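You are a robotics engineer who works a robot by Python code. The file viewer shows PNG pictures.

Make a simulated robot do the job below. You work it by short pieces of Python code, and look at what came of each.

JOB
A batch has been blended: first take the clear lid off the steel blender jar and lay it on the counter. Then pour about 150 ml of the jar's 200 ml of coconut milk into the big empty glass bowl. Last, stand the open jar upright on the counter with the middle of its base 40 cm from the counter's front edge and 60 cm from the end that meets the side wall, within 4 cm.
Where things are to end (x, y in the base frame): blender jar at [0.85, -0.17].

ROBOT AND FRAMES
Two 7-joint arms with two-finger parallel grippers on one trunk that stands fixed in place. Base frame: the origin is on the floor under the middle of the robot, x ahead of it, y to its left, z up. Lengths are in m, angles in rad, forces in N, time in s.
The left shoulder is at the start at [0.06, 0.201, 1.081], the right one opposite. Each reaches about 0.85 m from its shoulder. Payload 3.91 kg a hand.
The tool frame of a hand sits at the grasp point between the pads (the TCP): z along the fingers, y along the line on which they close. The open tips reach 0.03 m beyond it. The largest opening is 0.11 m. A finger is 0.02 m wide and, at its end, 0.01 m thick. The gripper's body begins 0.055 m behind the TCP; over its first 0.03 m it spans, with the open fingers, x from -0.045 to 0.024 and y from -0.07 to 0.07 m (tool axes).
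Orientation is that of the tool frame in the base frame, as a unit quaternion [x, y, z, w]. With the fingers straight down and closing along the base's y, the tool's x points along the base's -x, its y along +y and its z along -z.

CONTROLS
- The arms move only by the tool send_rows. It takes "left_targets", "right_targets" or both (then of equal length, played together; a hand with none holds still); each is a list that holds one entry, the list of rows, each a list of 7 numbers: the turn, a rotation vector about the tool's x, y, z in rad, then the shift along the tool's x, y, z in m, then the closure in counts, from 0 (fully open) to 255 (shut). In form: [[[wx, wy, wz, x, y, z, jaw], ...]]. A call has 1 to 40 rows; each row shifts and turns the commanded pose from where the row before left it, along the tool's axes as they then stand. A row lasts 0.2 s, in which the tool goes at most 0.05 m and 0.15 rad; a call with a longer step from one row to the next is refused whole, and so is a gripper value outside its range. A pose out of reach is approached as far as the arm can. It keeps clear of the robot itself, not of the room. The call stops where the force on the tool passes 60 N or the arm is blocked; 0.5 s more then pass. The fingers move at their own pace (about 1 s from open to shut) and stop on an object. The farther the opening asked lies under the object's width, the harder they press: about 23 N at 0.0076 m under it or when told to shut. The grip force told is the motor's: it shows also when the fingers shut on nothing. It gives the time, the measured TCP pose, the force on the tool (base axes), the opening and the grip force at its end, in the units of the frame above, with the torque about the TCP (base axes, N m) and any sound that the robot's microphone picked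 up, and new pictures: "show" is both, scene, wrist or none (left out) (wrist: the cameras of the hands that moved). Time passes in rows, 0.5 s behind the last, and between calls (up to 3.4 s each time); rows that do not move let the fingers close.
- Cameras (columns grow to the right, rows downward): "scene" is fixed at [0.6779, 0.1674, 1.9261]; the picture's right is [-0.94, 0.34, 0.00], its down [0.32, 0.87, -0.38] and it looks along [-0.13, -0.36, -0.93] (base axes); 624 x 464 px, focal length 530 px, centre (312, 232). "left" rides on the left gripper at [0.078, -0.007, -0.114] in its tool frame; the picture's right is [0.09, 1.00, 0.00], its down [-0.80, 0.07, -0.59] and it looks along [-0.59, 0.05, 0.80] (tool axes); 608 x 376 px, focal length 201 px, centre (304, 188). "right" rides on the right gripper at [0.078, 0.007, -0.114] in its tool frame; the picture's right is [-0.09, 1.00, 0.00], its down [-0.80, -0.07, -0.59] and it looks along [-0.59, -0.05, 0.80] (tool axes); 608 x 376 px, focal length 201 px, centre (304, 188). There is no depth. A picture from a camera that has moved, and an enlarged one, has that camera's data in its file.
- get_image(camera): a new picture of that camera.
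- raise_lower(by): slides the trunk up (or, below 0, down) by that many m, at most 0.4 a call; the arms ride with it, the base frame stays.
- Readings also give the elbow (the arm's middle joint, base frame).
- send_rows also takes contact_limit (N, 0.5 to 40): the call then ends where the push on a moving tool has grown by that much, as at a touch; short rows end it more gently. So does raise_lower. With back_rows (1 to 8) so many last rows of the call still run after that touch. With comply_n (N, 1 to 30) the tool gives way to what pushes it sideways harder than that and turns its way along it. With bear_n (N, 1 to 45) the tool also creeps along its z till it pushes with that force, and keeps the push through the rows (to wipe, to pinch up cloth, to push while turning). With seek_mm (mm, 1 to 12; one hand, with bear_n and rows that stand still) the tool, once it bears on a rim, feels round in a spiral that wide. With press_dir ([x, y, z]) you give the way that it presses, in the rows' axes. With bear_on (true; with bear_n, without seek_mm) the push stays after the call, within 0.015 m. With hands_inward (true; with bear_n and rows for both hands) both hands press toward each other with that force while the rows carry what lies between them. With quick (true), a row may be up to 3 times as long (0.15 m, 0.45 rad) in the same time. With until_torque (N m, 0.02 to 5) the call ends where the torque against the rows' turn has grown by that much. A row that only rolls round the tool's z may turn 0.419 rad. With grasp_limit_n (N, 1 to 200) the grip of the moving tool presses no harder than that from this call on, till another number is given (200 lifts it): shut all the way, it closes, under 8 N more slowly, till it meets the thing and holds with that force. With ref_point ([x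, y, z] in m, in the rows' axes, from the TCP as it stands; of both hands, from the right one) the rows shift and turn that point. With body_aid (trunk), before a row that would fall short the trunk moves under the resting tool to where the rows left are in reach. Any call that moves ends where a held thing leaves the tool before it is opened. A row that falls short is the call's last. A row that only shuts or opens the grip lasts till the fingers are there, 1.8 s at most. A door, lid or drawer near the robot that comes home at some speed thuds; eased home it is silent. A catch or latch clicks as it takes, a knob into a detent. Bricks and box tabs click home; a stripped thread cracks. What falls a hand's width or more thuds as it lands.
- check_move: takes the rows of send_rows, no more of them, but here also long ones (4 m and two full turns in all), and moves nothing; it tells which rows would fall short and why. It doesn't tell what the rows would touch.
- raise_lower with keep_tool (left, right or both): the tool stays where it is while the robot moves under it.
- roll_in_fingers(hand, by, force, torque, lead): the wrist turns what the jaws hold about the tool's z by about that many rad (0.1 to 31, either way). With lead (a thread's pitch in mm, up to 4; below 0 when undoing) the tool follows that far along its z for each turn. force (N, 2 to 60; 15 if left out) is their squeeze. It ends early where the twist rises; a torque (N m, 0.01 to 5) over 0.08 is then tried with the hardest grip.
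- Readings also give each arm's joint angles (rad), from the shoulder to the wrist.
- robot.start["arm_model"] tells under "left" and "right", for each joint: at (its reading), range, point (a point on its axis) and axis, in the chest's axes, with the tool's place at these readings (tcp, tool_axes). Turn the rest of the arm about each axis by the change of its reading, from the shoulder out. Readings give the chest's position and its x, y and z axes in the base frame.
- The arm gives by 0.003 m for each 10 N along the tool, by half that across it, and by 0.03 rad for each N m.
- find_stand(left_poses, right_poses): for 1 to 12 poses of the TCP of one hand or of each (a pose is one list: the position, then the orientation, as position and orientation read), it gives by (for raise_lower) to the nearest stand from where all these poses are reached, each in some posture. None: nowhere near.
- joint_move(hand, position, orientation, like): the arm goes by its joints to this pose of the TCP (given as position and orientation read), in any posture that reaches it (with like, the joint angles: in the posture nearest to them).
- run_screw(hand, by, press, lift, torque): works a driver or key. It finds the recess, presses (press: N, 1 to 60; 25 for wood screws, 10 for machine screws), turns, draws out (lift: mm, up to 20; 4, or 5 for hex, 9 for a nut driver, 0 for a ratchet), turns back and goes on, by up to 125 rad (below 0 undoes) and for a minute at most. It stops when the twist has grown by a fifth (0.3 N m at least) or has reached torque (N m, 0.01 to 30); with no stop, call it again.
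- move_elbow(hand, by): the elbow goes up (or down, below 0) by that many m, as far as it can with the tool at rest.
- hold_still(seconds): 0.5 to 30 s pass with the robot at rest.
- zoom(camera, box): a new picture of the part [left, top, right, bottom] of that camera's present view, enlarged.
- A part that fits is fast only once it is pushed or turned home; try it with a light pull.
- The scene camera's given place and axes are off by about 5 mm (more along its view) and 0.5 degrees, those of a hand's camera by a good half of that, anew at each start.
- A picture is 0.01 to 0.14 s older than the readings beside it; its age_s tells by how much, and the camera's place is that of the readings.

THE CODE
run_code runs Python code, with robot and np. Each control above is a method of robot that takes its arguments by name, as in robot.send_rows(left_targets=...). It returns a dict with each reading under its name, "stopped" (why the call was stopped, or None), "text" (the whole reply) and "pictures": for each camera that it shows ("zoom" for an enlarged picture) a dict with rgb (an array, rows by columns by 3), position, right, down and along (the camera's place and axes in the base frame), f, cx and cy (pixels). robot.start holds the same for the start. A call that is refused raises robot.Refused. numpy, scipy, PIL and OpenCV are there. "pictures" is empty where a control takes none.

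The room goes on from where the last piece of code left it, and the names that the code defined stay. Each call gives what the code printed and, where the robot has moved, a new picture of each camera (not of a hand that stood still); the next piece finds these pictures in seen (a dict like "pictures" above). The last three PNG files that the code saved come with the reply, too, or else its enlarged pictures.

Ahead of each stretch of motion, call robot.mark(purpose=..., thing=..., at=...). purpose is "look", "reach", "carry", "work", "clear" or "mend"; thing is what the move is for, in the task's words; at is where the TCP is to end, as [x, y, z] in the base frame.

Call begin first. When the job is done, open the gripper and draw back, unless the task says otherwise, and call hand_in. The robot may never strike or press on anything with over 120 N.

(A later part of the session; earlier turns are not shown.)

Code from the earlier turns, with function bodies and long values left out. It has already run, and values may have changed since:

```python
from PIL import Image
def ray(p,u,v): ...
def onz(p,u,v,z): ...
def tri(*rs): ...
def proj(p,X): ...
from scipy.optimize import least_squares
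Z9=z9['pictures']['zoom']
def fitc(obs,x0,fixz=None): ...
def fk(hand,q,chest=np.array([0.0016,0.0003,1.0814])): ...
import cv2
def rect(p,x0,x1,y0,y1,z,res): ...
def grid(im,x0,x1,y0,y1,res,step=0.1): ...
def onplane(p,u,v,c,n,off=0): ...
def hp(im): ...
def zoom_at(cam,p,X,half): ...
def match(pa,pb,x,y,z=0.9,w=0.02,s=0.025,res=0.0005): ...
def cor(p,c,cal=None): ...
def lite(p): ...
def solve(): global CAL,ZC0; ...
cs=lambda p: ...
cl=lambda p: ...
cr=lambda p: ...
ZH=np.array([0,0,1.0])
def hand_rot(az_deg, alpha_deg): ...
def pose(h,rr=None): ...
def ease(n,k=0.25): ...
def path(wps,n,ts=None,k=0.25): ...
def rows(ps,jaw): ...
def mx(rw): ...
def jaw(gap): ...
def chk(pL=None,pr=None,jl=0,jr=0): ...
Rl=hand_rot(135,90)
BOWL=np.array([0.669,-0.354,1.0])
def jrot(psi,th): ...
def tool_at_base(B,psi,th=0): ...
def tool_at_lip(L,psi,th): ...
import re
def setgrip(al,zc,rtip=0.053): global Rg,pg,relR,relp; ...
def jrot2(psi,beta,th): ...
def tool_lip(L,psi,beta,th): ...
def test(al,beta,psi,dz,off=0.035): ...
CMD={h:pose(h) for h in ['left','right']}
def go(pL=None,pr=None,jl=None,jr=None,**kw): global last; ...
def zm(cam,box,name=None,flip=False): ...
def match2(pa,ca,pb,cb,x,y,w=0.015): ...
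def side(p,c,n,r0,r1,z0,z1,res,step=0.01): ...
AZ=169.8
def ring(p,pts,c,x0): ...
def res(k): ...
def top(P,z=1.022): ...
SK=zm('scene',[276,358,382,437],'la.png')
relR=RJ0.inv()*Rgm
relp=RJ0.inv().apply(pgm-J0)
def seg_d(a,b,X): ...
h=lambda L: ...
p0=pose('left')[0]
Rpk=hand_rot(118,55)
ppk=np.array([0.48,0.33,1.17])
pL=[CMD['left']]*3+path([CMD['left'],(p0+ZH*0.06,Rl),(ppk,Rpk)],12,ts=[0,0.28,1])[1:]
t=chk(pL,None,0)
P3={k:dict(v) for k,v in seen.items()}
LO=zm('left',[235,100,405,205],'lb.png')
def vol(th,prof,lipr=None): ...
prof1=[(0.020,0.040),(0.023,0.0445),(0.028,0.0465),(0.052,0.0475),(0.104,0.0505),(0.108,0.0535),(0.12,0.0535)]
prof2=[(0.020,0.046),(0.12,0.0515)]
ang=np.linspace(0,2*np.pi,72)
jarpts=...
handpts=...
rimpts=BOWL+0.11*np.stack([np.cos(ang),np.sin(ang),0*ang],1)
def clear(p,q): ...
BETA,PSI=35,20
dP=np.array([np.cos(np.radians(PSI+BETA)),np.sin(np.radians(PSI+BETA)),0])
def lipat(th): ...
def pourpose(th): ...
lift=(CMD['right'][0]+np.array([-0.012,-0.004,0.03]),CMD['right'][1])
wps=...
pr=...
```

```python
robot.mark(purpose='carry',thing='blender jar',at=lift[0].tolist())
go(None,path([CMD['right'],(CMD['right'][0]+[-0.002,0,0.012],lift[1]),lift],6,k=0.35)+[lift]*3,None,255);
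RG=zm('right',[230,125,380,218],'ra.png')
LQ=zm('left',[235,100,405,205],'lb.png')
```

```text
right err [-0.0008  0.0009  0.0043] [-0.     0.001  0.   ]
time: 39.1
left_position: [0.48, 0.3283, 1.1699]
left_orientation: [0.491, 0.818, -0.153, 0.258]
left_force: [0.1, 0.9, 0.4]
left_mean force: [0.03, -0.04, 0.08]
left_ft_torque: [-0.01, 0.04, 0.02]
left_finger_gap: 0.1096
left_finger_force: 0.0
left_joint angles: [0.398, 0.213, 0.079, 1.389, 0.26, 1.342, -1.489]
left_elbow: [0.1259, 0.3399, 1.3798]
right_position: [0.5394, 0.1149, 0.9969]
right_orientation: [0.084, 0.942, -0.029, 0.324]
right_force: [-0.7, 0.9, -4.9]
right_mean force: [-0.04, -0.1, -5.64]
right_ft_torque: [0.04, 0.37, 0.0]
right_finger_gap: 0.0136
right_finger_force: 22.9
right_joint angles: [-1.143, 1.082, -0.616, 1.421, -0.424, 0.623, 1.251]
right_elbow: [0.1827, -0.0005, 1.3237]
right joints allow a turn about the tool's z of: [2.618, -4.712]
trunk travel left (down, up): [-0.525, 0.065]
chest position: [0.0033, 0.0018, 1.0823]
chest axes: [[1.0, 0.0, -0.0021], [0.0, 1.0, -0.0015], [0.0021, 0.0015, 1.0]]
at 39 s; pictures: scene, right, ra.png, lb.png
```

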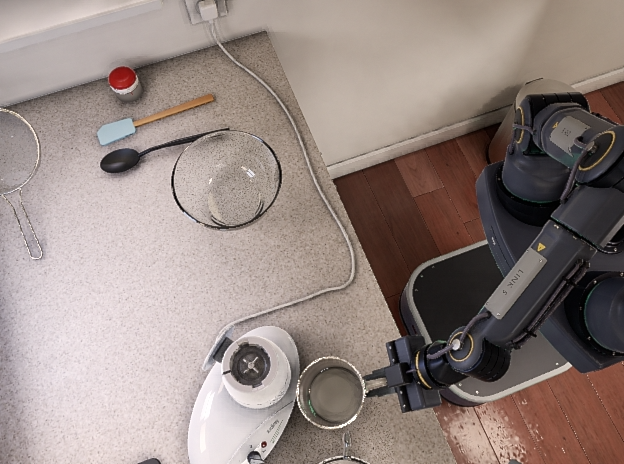

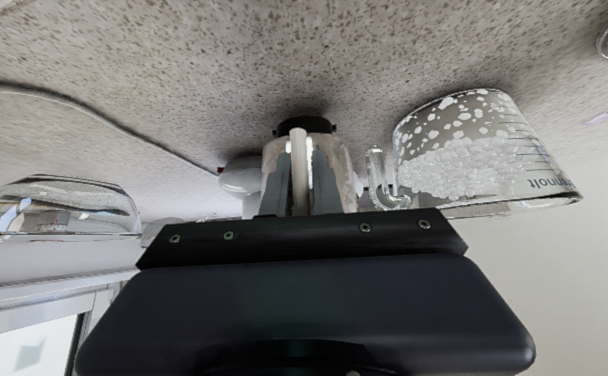

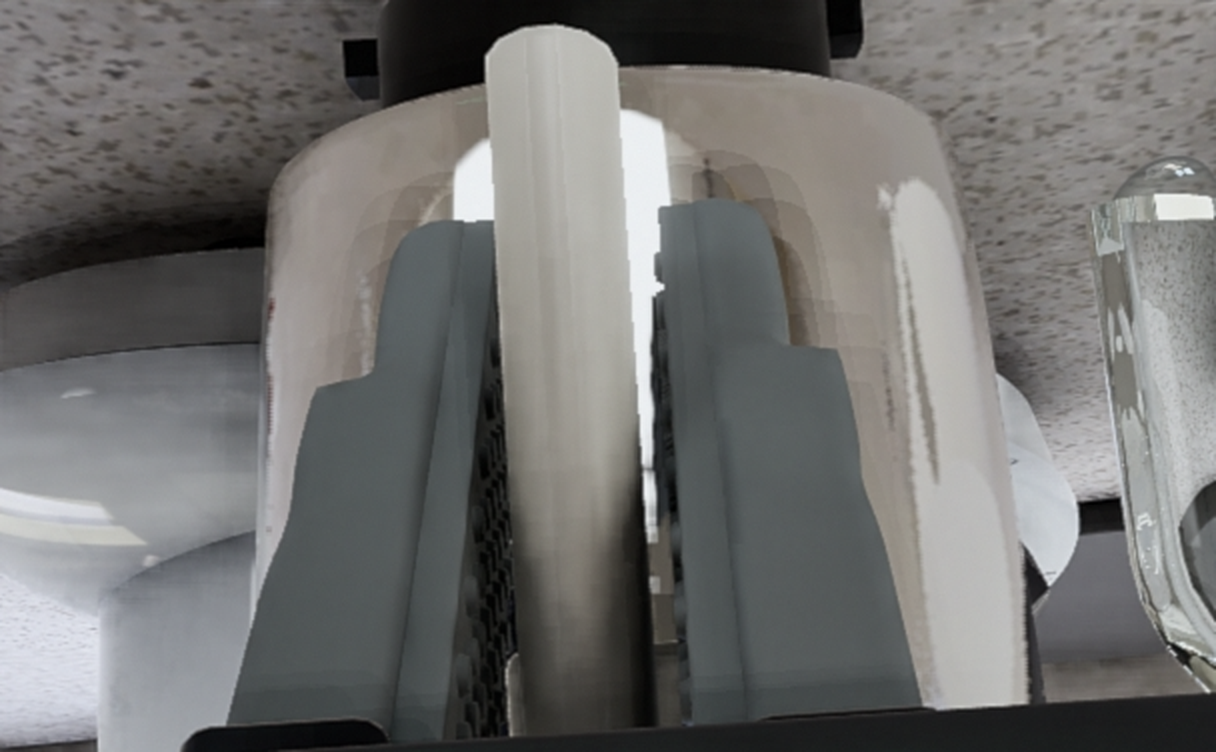

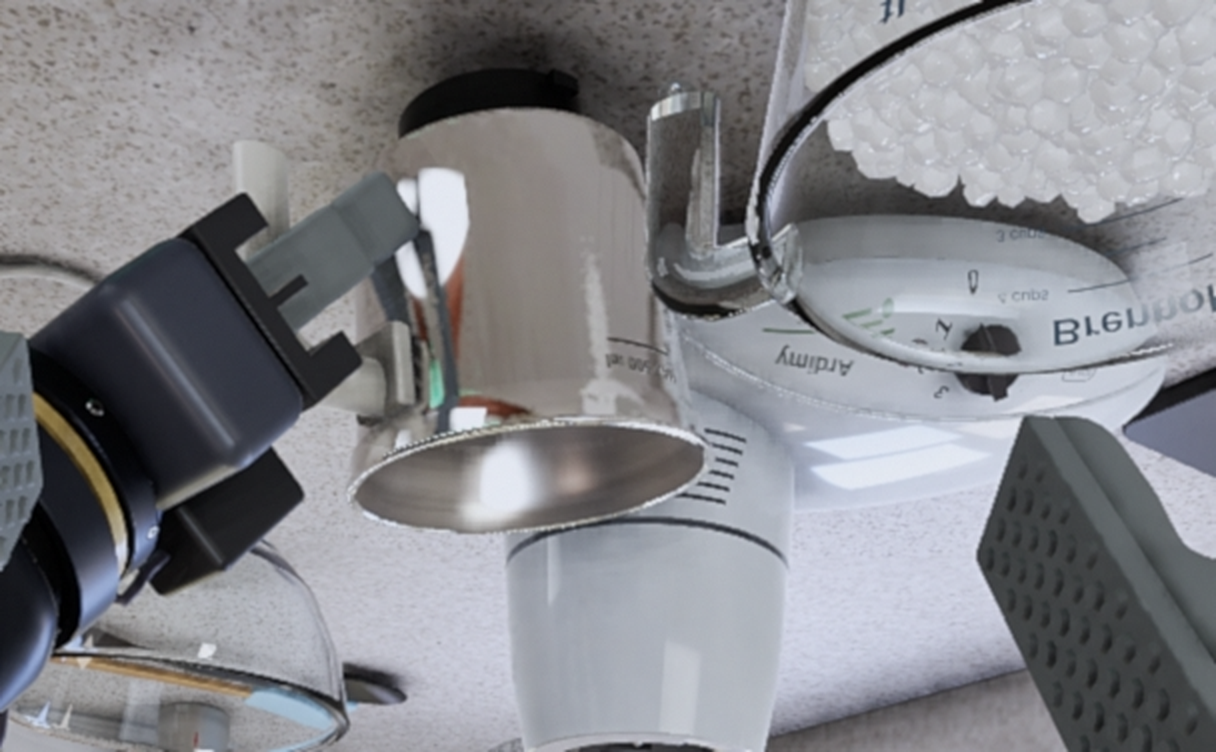

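```python
SL=zm('scene',[276,350,386,435],'la.png')
last=robot.hold_still(seconds=3);print(last['right_mean force'],last['right_position'],last['right_finger_gap'])
RH=zm('right',[230,125,380,218],'ra.png')
RI=zm('right',[220,105,390,210],'rb.png')
```

```text
[0.04, 0.01, -5.65] [0.5389, 0.1152, 0.9964] 0.0136
at 42 s; pictures: scene, la.png, ra.png, rb.png
```

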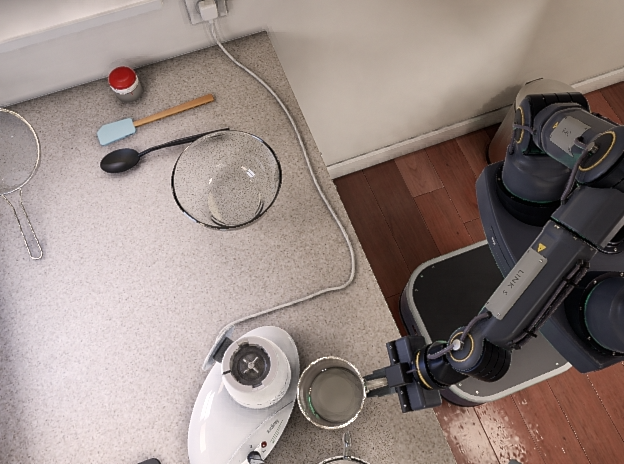

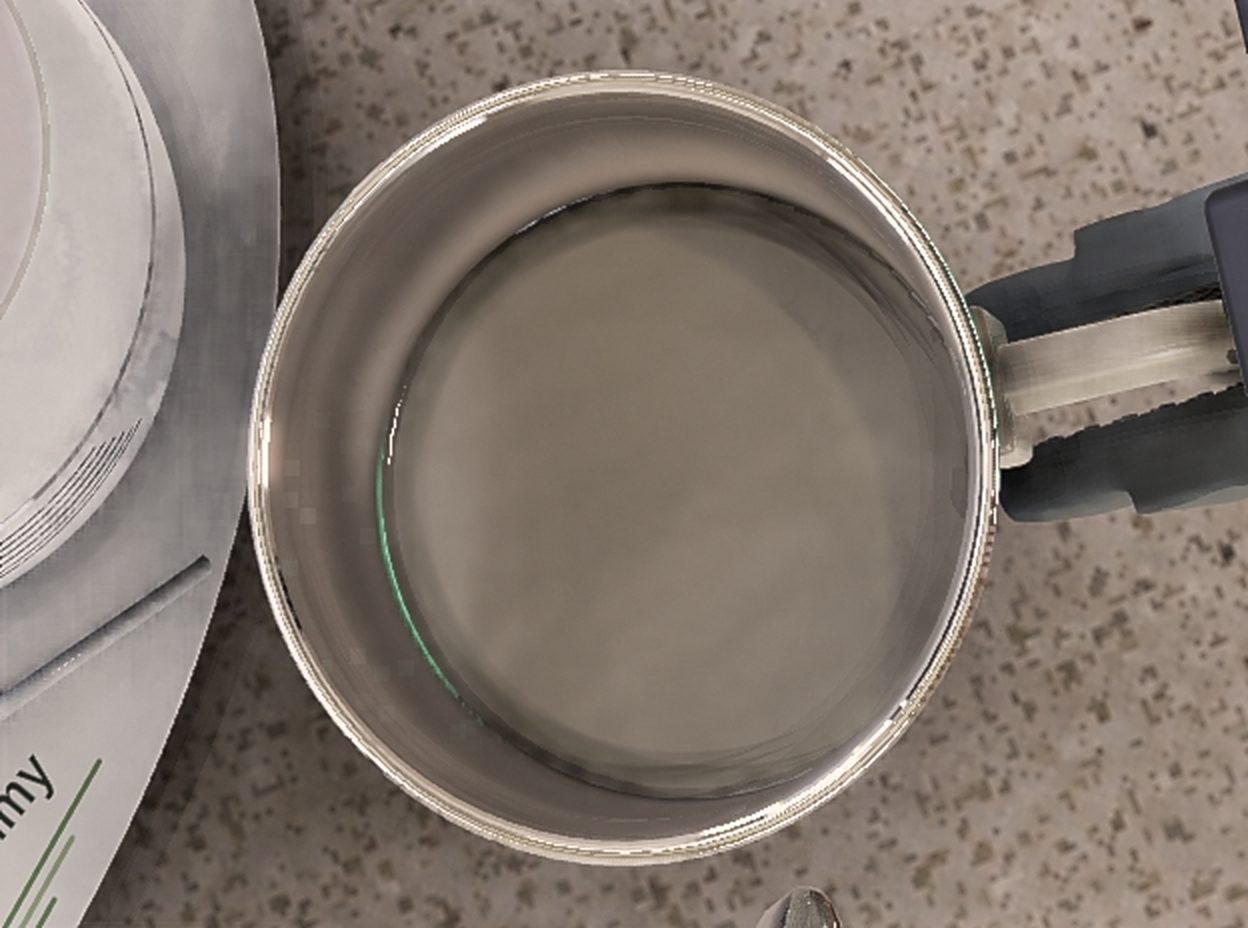

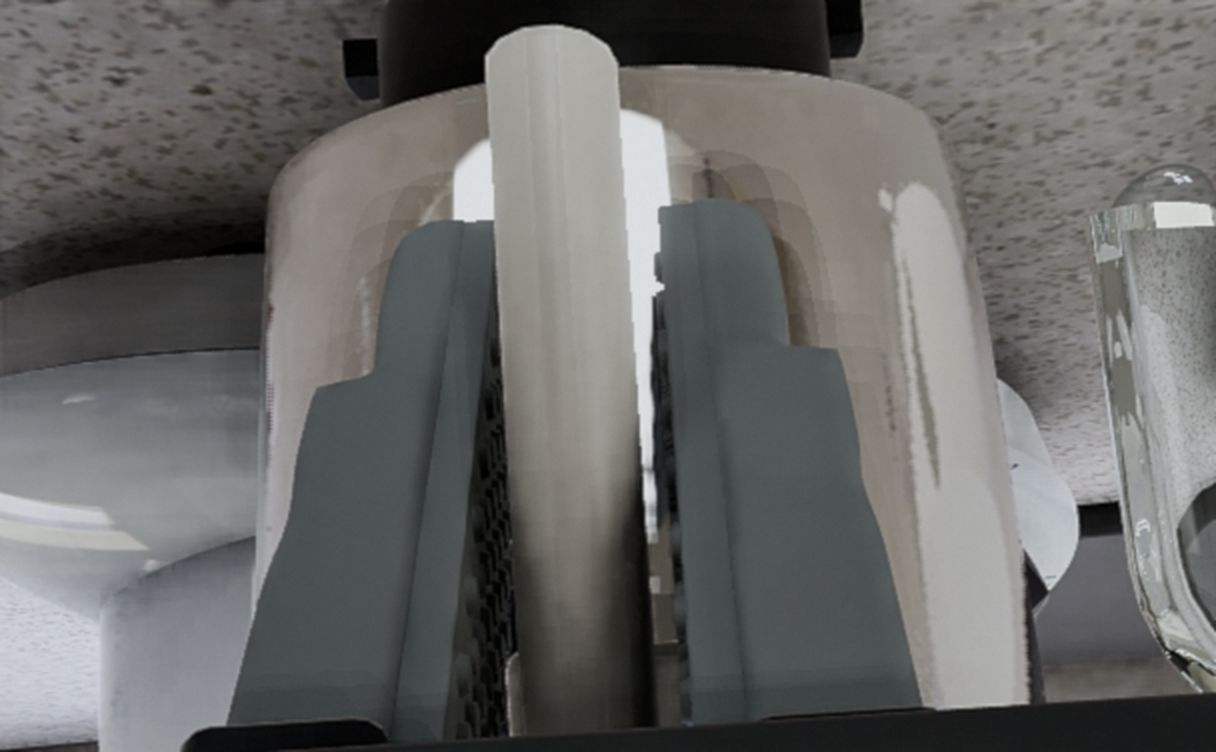

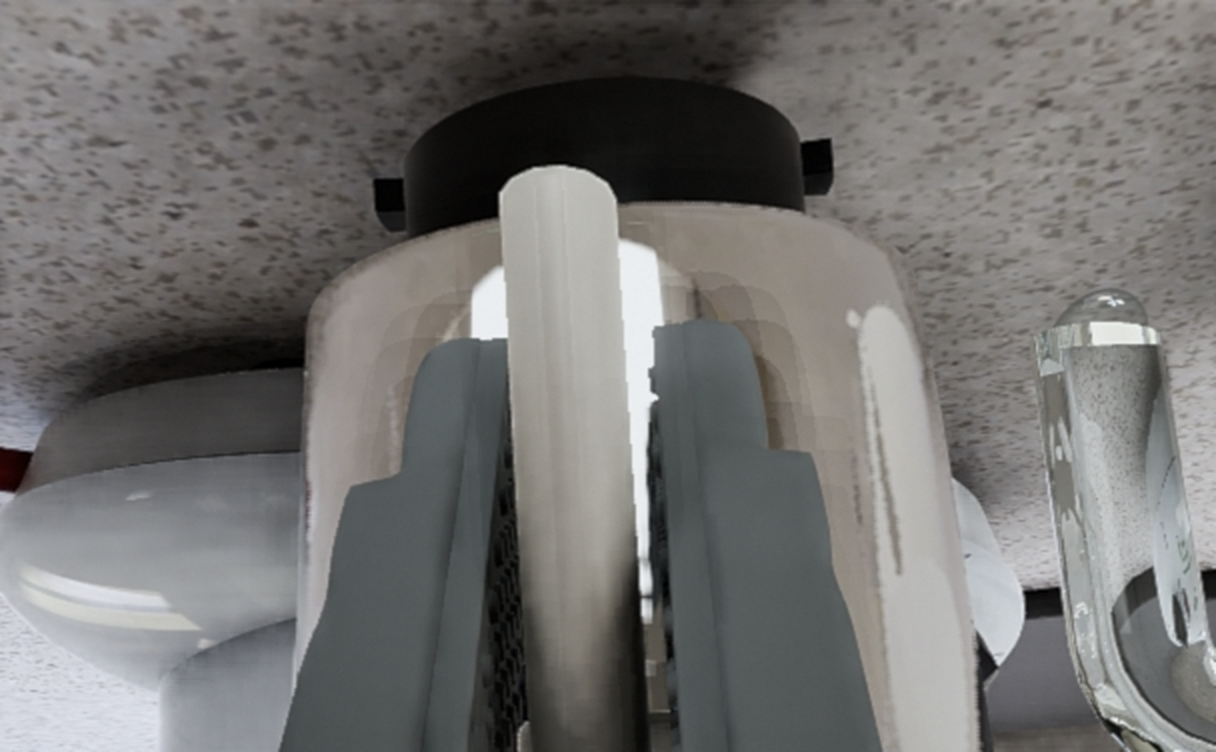

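```python
def fitrim(obs,c,n0,r=0.0568):
    n0=np.array(n0,float);n0/=np.linalg.norm(n0);a=np.cross(n0,[0,1,0.01]);a/=np.linalg.norm(a);b=np.cross(n0,a)
    an=np.linspace(0,2*np.pi,1500)
    def geo(q):
        n=n0+a*q[3]+b*q[4];n/=np.linalg.norm(n);u=np.cross(n,b);u/=np.linalg.norm(u);v=np.cross(n,u);return n,u,v
    def res(q):
        n,u,v=geo(q);X=q[:3]+r*(np.outer(np.cos(an),u)+np.outer(np.sin(an),v));out=[]
        for p,pts in obs:
            uv=proj(p,X);dist=np.linalg.norm(q[:3]-p['position'])
            for pt in pts:
                dd=np.linalg.norm(uv-np.array(pt)/2,axis=1);i=min(dd.argmin(),len(uv)-2);t=uv[i+1]-uv[i];t/=np.linalg.norm(t);e=np.array(pt)/2-uv[i]
                out.append((e[0]*t[1]-e[1]*t[0])*dist/p['f']*1000)
        return out
    s=least_squares(res,np.r_[c,0,0],x_scale=[.01,.01,.01,.1,.1],diff_step=1e-4)
    return s.x[:3],geo(s.x)[0],np.abs(s.fun).max()
A=fitrim([(cs(SK),[(212,465),(330,170),(618,41),(905,170),(1025,465),(905,765),(618,891),(330,765)]),(cl(LO),[(374,430),(420,376),(550,353),(680,380),(740,445),(690,502),(570,523),(440,495)])],[0.627,0.105,1.02],[0.001,0.001,1])
B=fitrim([(cs(SL),[(248,470),(360,187),(625,69),(890,187),(1001,470),(890,750),(622,866),(358,750)]),(cl(LQ),[(348,495),(410,443),(560,416),(670,425),(711,457),(650,508),(500,533),(390,523)])],[0.627,0.105,1.03],[0.2,0,1])
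for X in (A,B): print(X[0].round(4),X[1].round(3),np.degrees(np.arccos(X[1][2])).round(1),round(X[2],2))
```

```text
[0.6281 0.1066 1.0211] [-0.017 -0.009  1.   ] 1.1 2.69
[0.6223 0.1014 1.0319] [ 0.174 -0.043  0.984] 10.3 2.32
at 42 s; pictures: none, as the robot has not moved
```

```python
Rj=jrot(AZ-180,11.1);rimc=np.array([0.6217,0.0994,1.0308]);Bj=rimc-Rj.apply([0,0,0.12])
pm,qm=pose('right');relR=Rj.inv()*qm;relp=Rj.inv().apply(pm-Bj);print(Bj,relp)
OFF=CMD['right'][0]-pm;print(OFF)
def plan(beta,psi):
    global BETA,PSI,dP
    BETA,PSI=beta,psi;dP=np.array([np.cos(np.radians(PSI+BETA)),np.sin(np.radians(PSI+BETA)),0])
    pr=[CMD['right'],tool_at_base([0.575,0.0,0.975],-8,6),tool_at_base([0.575,-0.15,1.03],(psi-10)/2,6)]+[pourpose(t) for t in (15,45,55,65,72,76,80)]
    t=chk(None,pr,None,255)
    m=re.search(r'right hand would fall short: row ([\d, ]+) \(row \d+: ([^;(]*)',t)
    return 'ok' if not m else m.group(1).replace(' ','')+':'+m.group(2)[:7]
for beta in [0,12,20,27,35]:
    print(beta,[(psi,plan(beta,psi)) for psi in [-10,5,20,35,50]])
```

```text
[0.59896249 0.10349112 0.91304488] [-0.07608975  0.00088767  0.07001598]
[ 0.00134881 -0.00116813 -0.0037515 ]
0 [(-10, '7,8,9:joint 6'), (5, '7,8,9:joint 6'), (20, '7,8,9:joint 6'), (35, '7,8,9:joint 6'), (50, '6,7,8,9:joint 6')]
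12 [(-10, '7,8,9:joint 6'), (5, '8,9:joint 6'), (20, '9:joint 6'), (35, 'ok'), (50, 'ok')]
20 [(-10, '8,9:joint 6'), (5, 'ok'), (20, 'ok'), (35, 'ok'), (50, 'ok')]
27 [(-10, 'ok'), (5, 'ok'), (20, 'ok'), (35, 'ok'), (50, 'ok')]
35 [(-10, 'ok'), (5, 'ok'), (20, 'ok'), (35, 'ok'), (50, 'ok')]
at 42 s; pictures: scene
```

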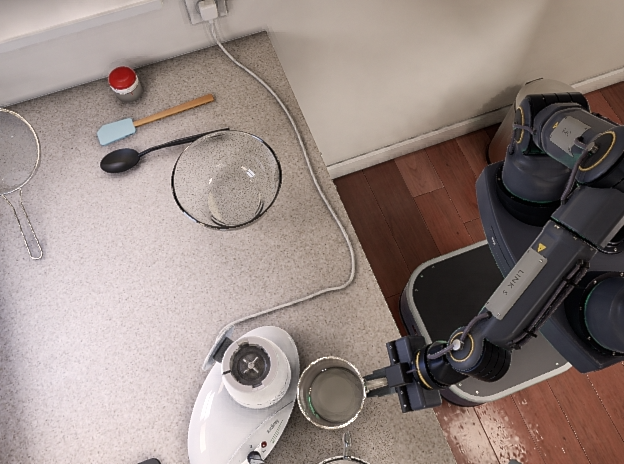

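```python
print(plan(18,30))
wps=[CMD['right'],tool_at_base([0.583,0.055,0.955],-9,8),tool_at_base([0.572,-0.11,1.025],3,6),tool_at_base([0.572,-0.29,1.042],19,9),pourpose(24),pourpose(36),pourpose(47)]
pr=path(wps,38,k=0.18)
print(mx(rows(pr,255)),min(clear(*x)[0] for x in pr),[clear(*pourpose(t))[0] for t in (47,55,65,75)])
bl_=np.array([0.729,0.023])
def cb(p,q):
    Rj=q*relR.inv();X=p-Rj.apply(relp)+Rj.apply(jarpts);return (np.linalg.norm(X[:,:2]-bl_,axis=1).min()-0.058).round(3)
print([cb(*x) for x in pr[:16]])
t=chk(None,pr,None,255);print(t)
if 'every row' in t and min(clear(*x)[0] for x in pr)>0.018:
    robot.mark(purpose='carry',thing='blender jar',at=pr[-1][0].tolist())
    go(None,pr,None,255)
    last=robot.hold_still(seconds=8);print(last['right_mean force'],last['right_ft_torque'])
    RJ=zm('right',[220,105,390,210],'rb.png')
    SM=zm('scene',[160,85,340,240],'la.png')
    LR=zm('left',[200,150,320,224],'lb.png')
```

```text
ok
(np.float64(0.073), np.float64(0.0323)) 0.03 [np.float64(0.032), np.float64(0.028), np.float64(0.027), np.float64(0.029)]
[np.float64(0.016), np.float64(0.016), np.float64(0.016), np.float64(0.016), np.float64(0.017), np.float64(0.018), np.float64(0.018), np.float64(0.018), np.float64(0.02), np.float64(0.025), np.float64(0.032), np.float64(0.042), np.float64(0.053), np.float64(0.066), np.float64(0.08), np.float64(0.095)]
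every row is in reach
right err [-0.0004  0.0005  0.0021] [-0.003  0.002 -0.001]
time: 50.6
left_position: [0.4792, 0.3282, 1.1698]
left_orientation: [0.491, 0.818, -0.153, 0.257]
left_force: [-0.3, -0.1, 0.1]
left_ft_torque: [0.01, -0.01, 0.0]
left_finger_gap: 0.1096
left_finger_force: 0.0
left_joint angles: [0.4, 0.213, 0.079, 1.388, 0.262, 1.342, -1.492]
left_elbow: [0.1259, 0.3399, 1.3798]
right_position: [0.5446, -0.4548, 1.1551]
right_orientation: [-0.306, 0.945, -0.1, 0.062]
right_force: [0.1, 0.3, -6.4]
right_ft_torque: [-0.09, 0.25, -0.01]
right_finger_gap: 0.0136
right_finger_force: 22.5
right_joint angles: [-0.113, 0.517, -0.67, 1.014, -0.056, 1.316, -1.082]
right_elbow: [0.2253, -0.2847, 1.3652]
right joints allow a turn about the tool's z of: [4.538, -2.094]
trunk travel left (down, up): [-0.525, 0.065]
chest position: [0.0028, -0.0006, 1.0812]
chest axes: [[1.0, 0.0, -0.0023], [0.0, 1.0, 0.0002], [0.0023, -0.0002, 1.0]]
[0.0, 0.01, -5.78] [-0.07, 0.25, -0.01]
at 59 s; pictures: scene, right, rb.png, la.png, lb.png
```

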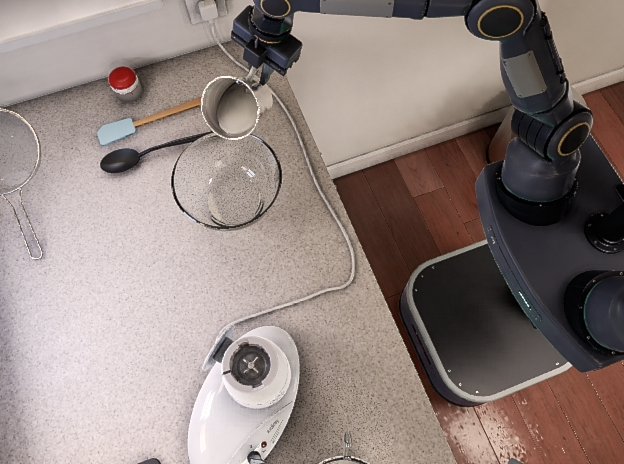

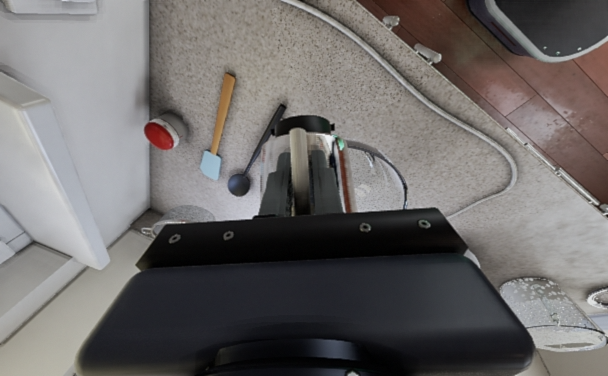

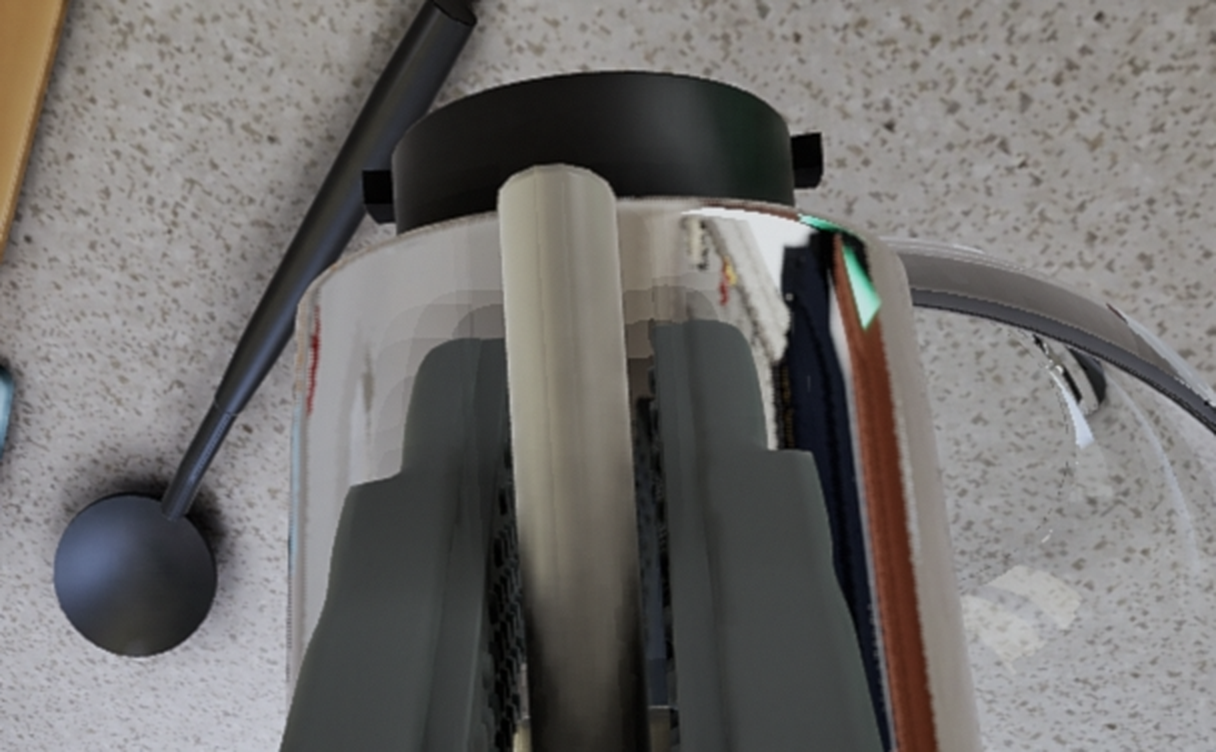

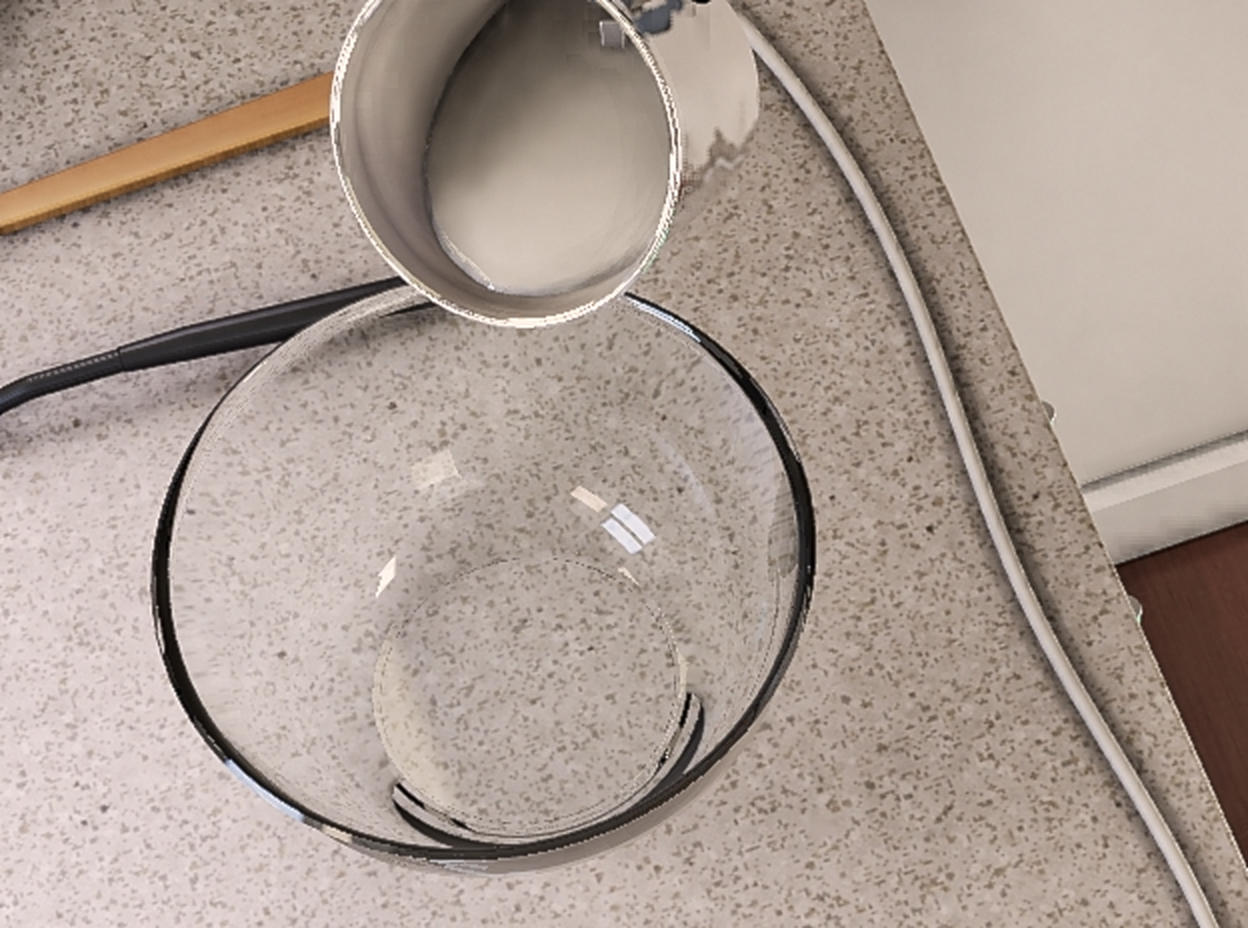

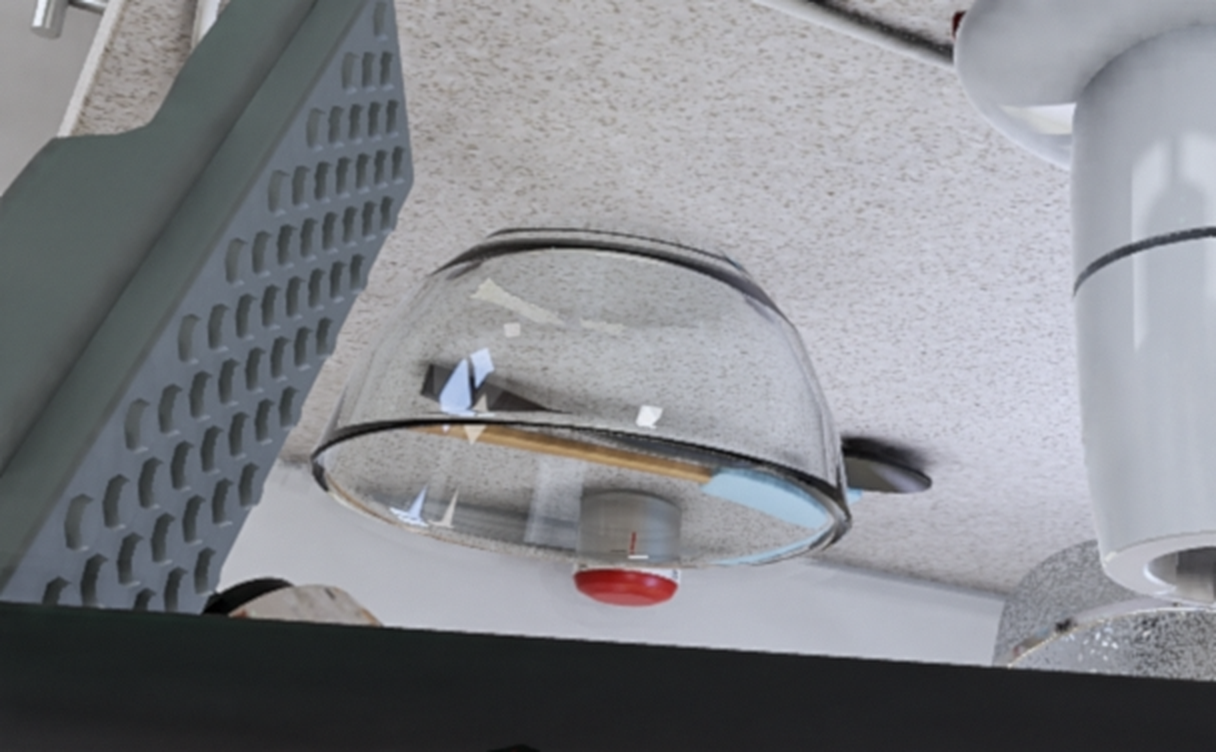

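```python
def jarpose():
    p,q=pose('right');Rj=q*relR.inv();return p-Rj.apply(relp),Rj
def level(V,th,prof):
    zs=np.linspace(prof[0][0],prof[-1][0],400);r=np.interp(zs,*zip(*prof));t=np.radians(th)
    from scipy.optimize import brentq
    def f(lev):
        x0=np.clip((zs*np.cos(t)-lev)/np.sin(t)/r,-1,1);return np.trapezoid(r**2*(np.arccos(x0)-x0*np.sqrt(1-x0**2)),zs)*1e6-V
    return brentq(f,-0.06,0.15)
def overlay(P,Vs,name,prof=prof1):
    B,Rj=jarpose();ax=Rj.apply([0,0,1]);th=np.degrees(np.arccos(ax[2]));print('tilt',th.round(1))
    im=cv2.resize(np.ascontiguousarray(P['rgb']),None,fx=2,fy=2,interpolation=cv2.INTER_CUBIC);Pc=cs(P)
    a=np.linspace(0,2*np.pi,90)
    for uv in proj(Pc,B+Rj.apply(np.stack([0.0568*np.cos(a),0.0568*np.sin(a),0.12+0*a],1)))*2: cv2.circle(im,tuple(int(x) for x in uv),1,(255,0,0),-1)
    for V,col in zip(Vs,[(0,0,255),(0,160,0),(255,0,255)]):
        lev=level(V,th,prof)+B[2];zs=np.linspace(prof[0][0],0.12,300);r=np.interp(zs,*zip(*prof))
        for aa in np.linspace(0,2*np.pi,160):
            X=B+Rj.apply(np.stack([r*np.cos(aa),r*np.sin(aa),zs],1));k=np.where(np.diff(np.sign(X[:,2]-lev)))[0]
            for i in k: cv2.circle(im,tuple(int(x) for x in proj(Pc,X[i])*2),1,col,-1)
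    Image.fromarray(im).save(name)
SN=zm('scene',[180,65,290,147]);overlay(SN,[200],'la.png')
```

```text
tilt 47.1
at 59 s; pictures: la.png
```

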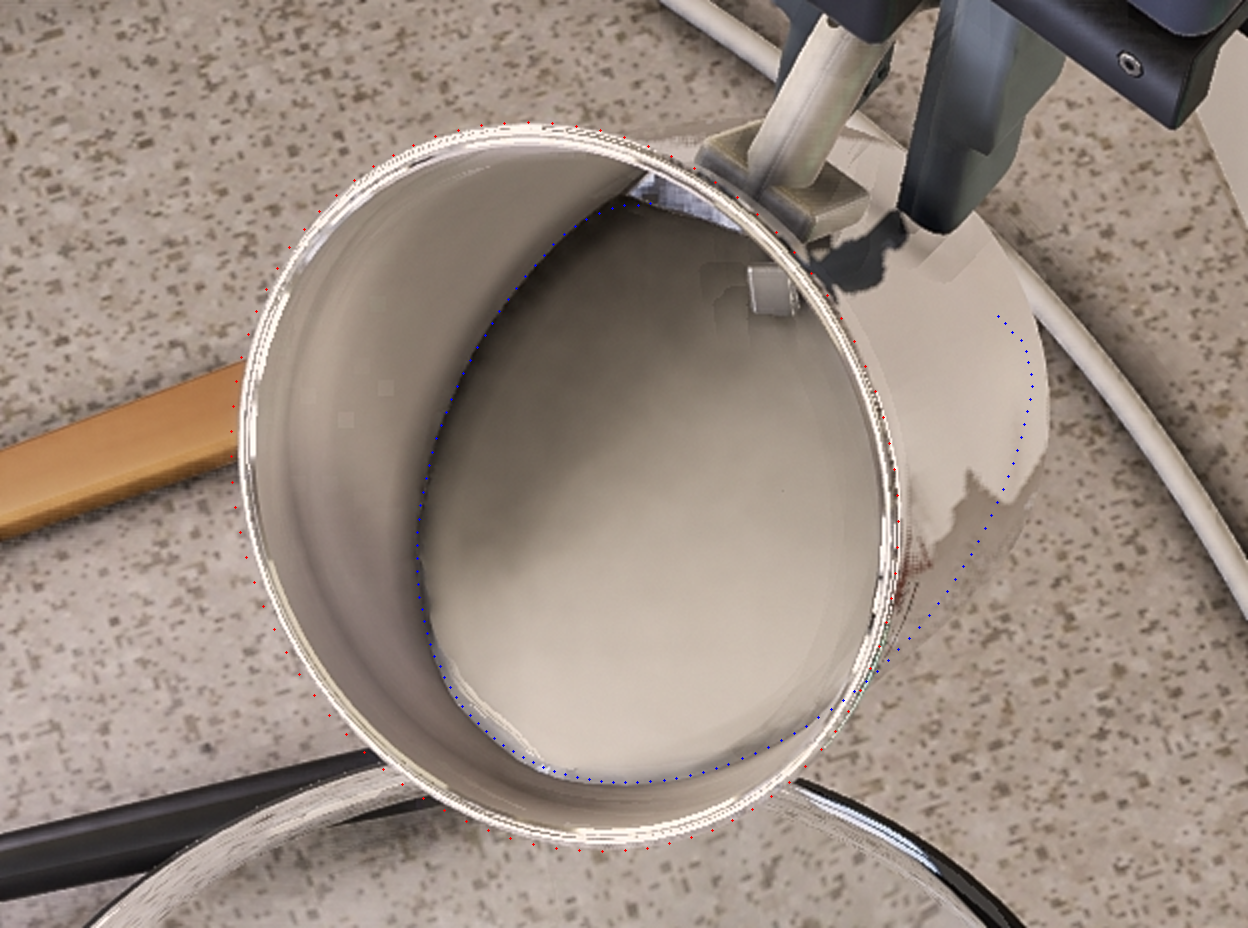

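```python
ths=np.r_[47,np.interp(np.arange(1,37),[0,2,7,33,36],[47,48.2,54.5,68.3,69])]
pr=[pourpose(t) for t in ths];pr[0]=CMD['right']
t=chk(None,pr,None,255);print(t)
if 'every row' in t:
    robot.mark(purpose='work',thing='coconut milk into the glass bowl',at=pr[-1][0].tolist())
    go(None,pr,None,255)
    SO=zm('scene',[160,85,340,240],'lb.png')
    last=robot.hold_still(seconds=2);print(last['right_mean force'],last['right_ft_torque'])
    last=robot.hold_still(seconds=6);print(last['right_mean force'],last['right_ft_torque'])
    SP=zm('scene',[160,85,310,235]);overlay(SP,[80],'la.png')
    RJ=zm('right',[220,105,390,210],'rb.png')
```

```text
every row is in reach
right err [-0.0004 -0.0009  0.0038] [0.003 0.    0.004]
time: 66.2
left_position: [0.4791, 0.3284, 1.1698]
left_orientation: [0.491, 0.818, -0.153, 0.257]
left_force: [-0.3, -0.7, 0.4]
left_ft_torque: [0.03, -0.05, 0.0]
left_finger_gap: 0.1096
left_finger_force: 0.1
left_joint angles: [0.4, 0.213, 0.079, 1.389, 0.262, 1.342, -1.492]
left_elbow: [0.1259, 0.3399, 1.3798]
right_position: [0.5693, -0.4288, 1.1572]
right_orientation: [-0.324, 0.921, -0.191, -0.101]
right_force: [0.3, -1.0, -5.3]
right_ft_torque: [0.04, 0.12, -0.01]
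right_finger_gap: 0.0136
right_finger_force: 22.6
right_joint angles: [-0.216, 0.749, -0.75, 0.801, -0.272, 1.529, -1.011]
right_elbow: [0.2848, -0.2386, 1.3316]
right joints allow a turn about the tool's z of: [4.363, -2.094]
trunk travel left (down, up): [-0.525, 0.065]
chest position: [0.0029, -0.0003, 1.0812]
chest axes: [[1.0, 0.0, -0.0024], [0.0, 1.0, 0.0], [0.0024, 0.0, 1.0]]
[-0.03, 0.1, -4.22] [0.04, 0.11, 0.03]
[0.06, -0.11, -4.4] [0.01, 0.08, 0.01]
tilt 68.9
at 75 s; pictures: scene, right, lb.png, la.png, rb.png
```

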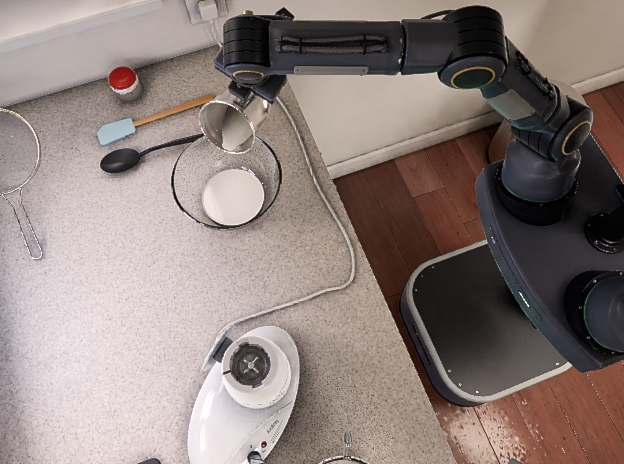

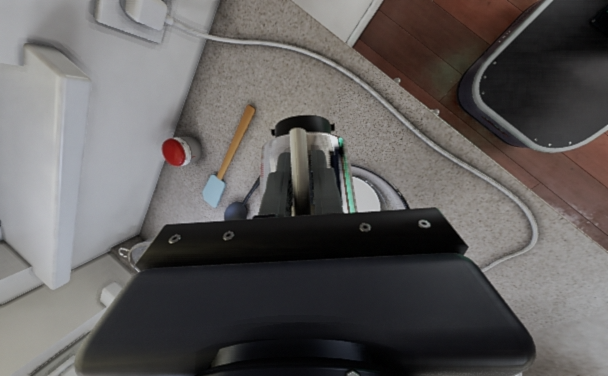

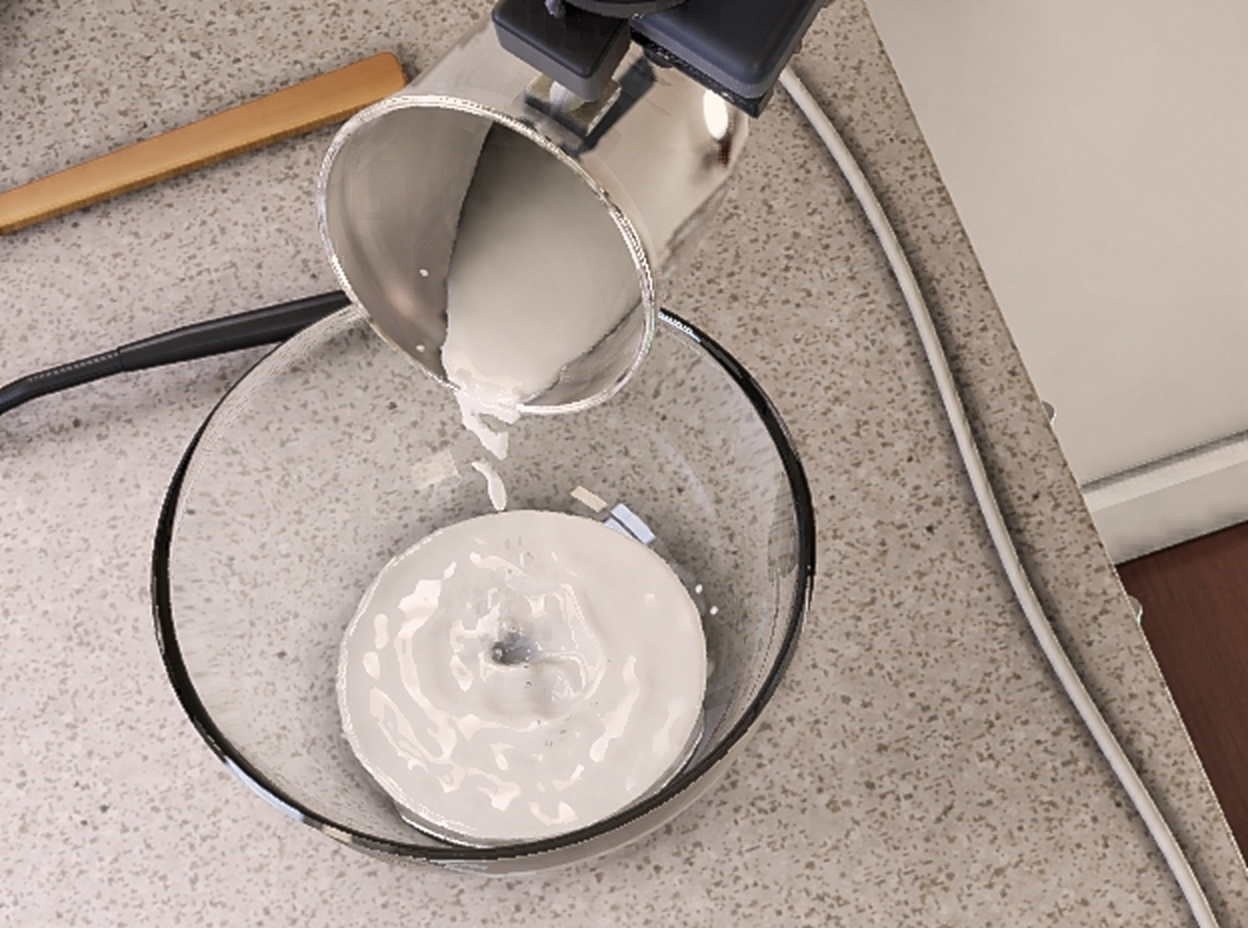

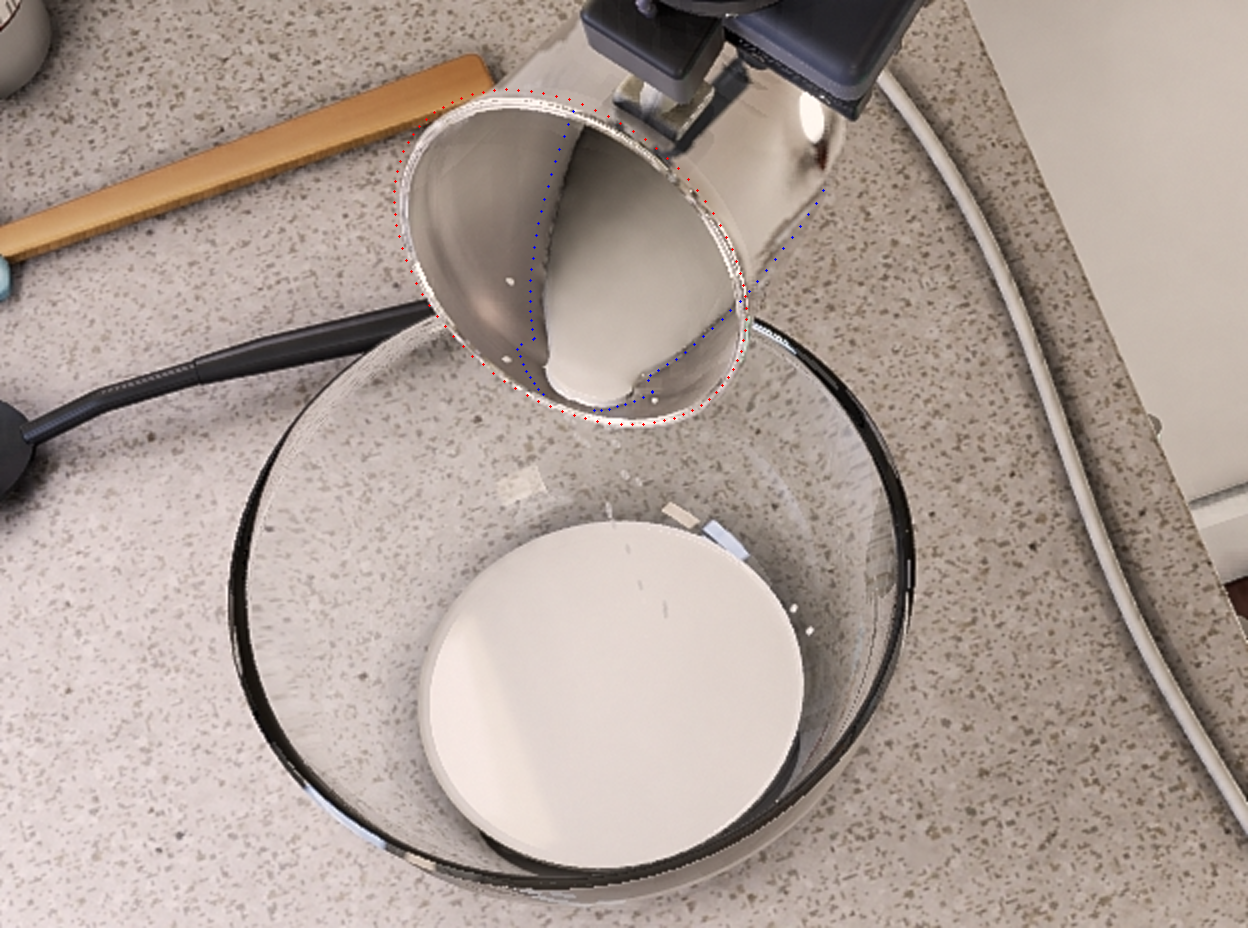

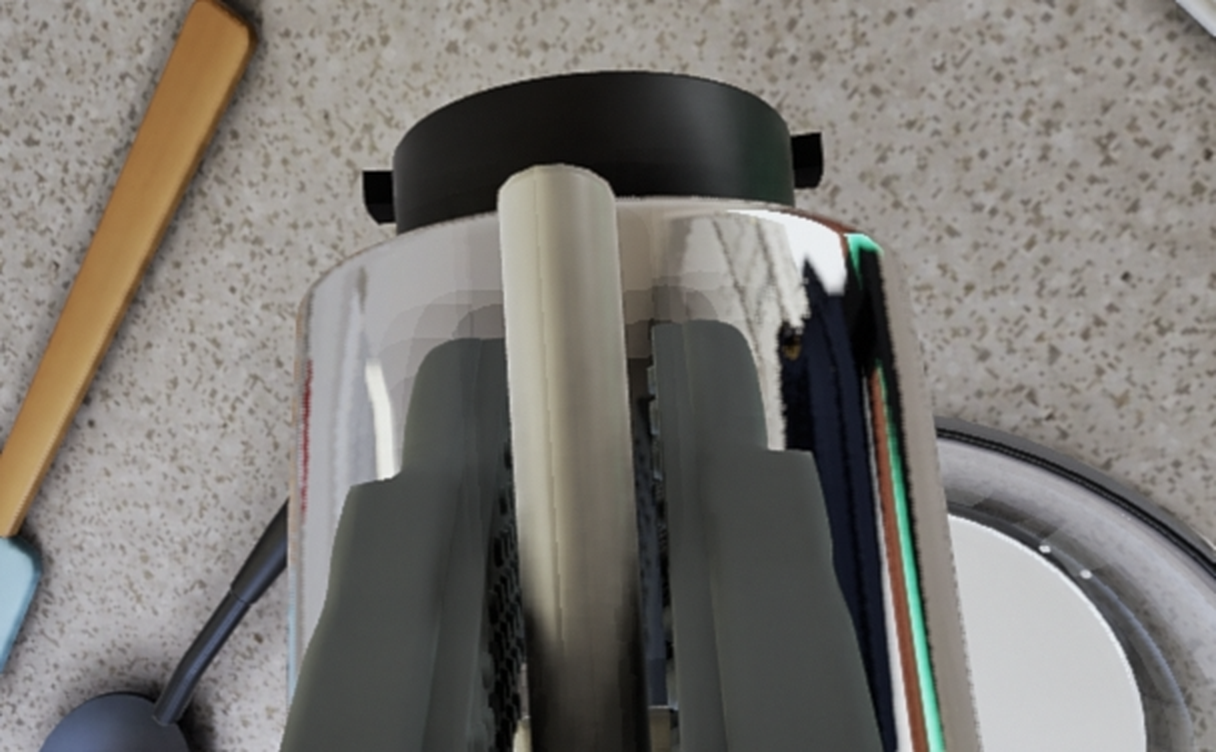

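```python
last=robot.hold_still(seconds=12);print(last['right_mean force'],last['right_ft_torque'])
SQ=zm('scene',[180,85,290,167]);overlay(SQ,[60,70,80],'la.png')
SR=zm('scene',[180,155,290,237],'rb.png')
LS=zm('left',[225,162,295,206],'lb.png')
```

```text
[-0.04, 0.01, -4.46] [0.02, 0.11, 0.01]
tilt 68.9
at 87 s; pictures: scene, la.png, rb.png, lb.png
```

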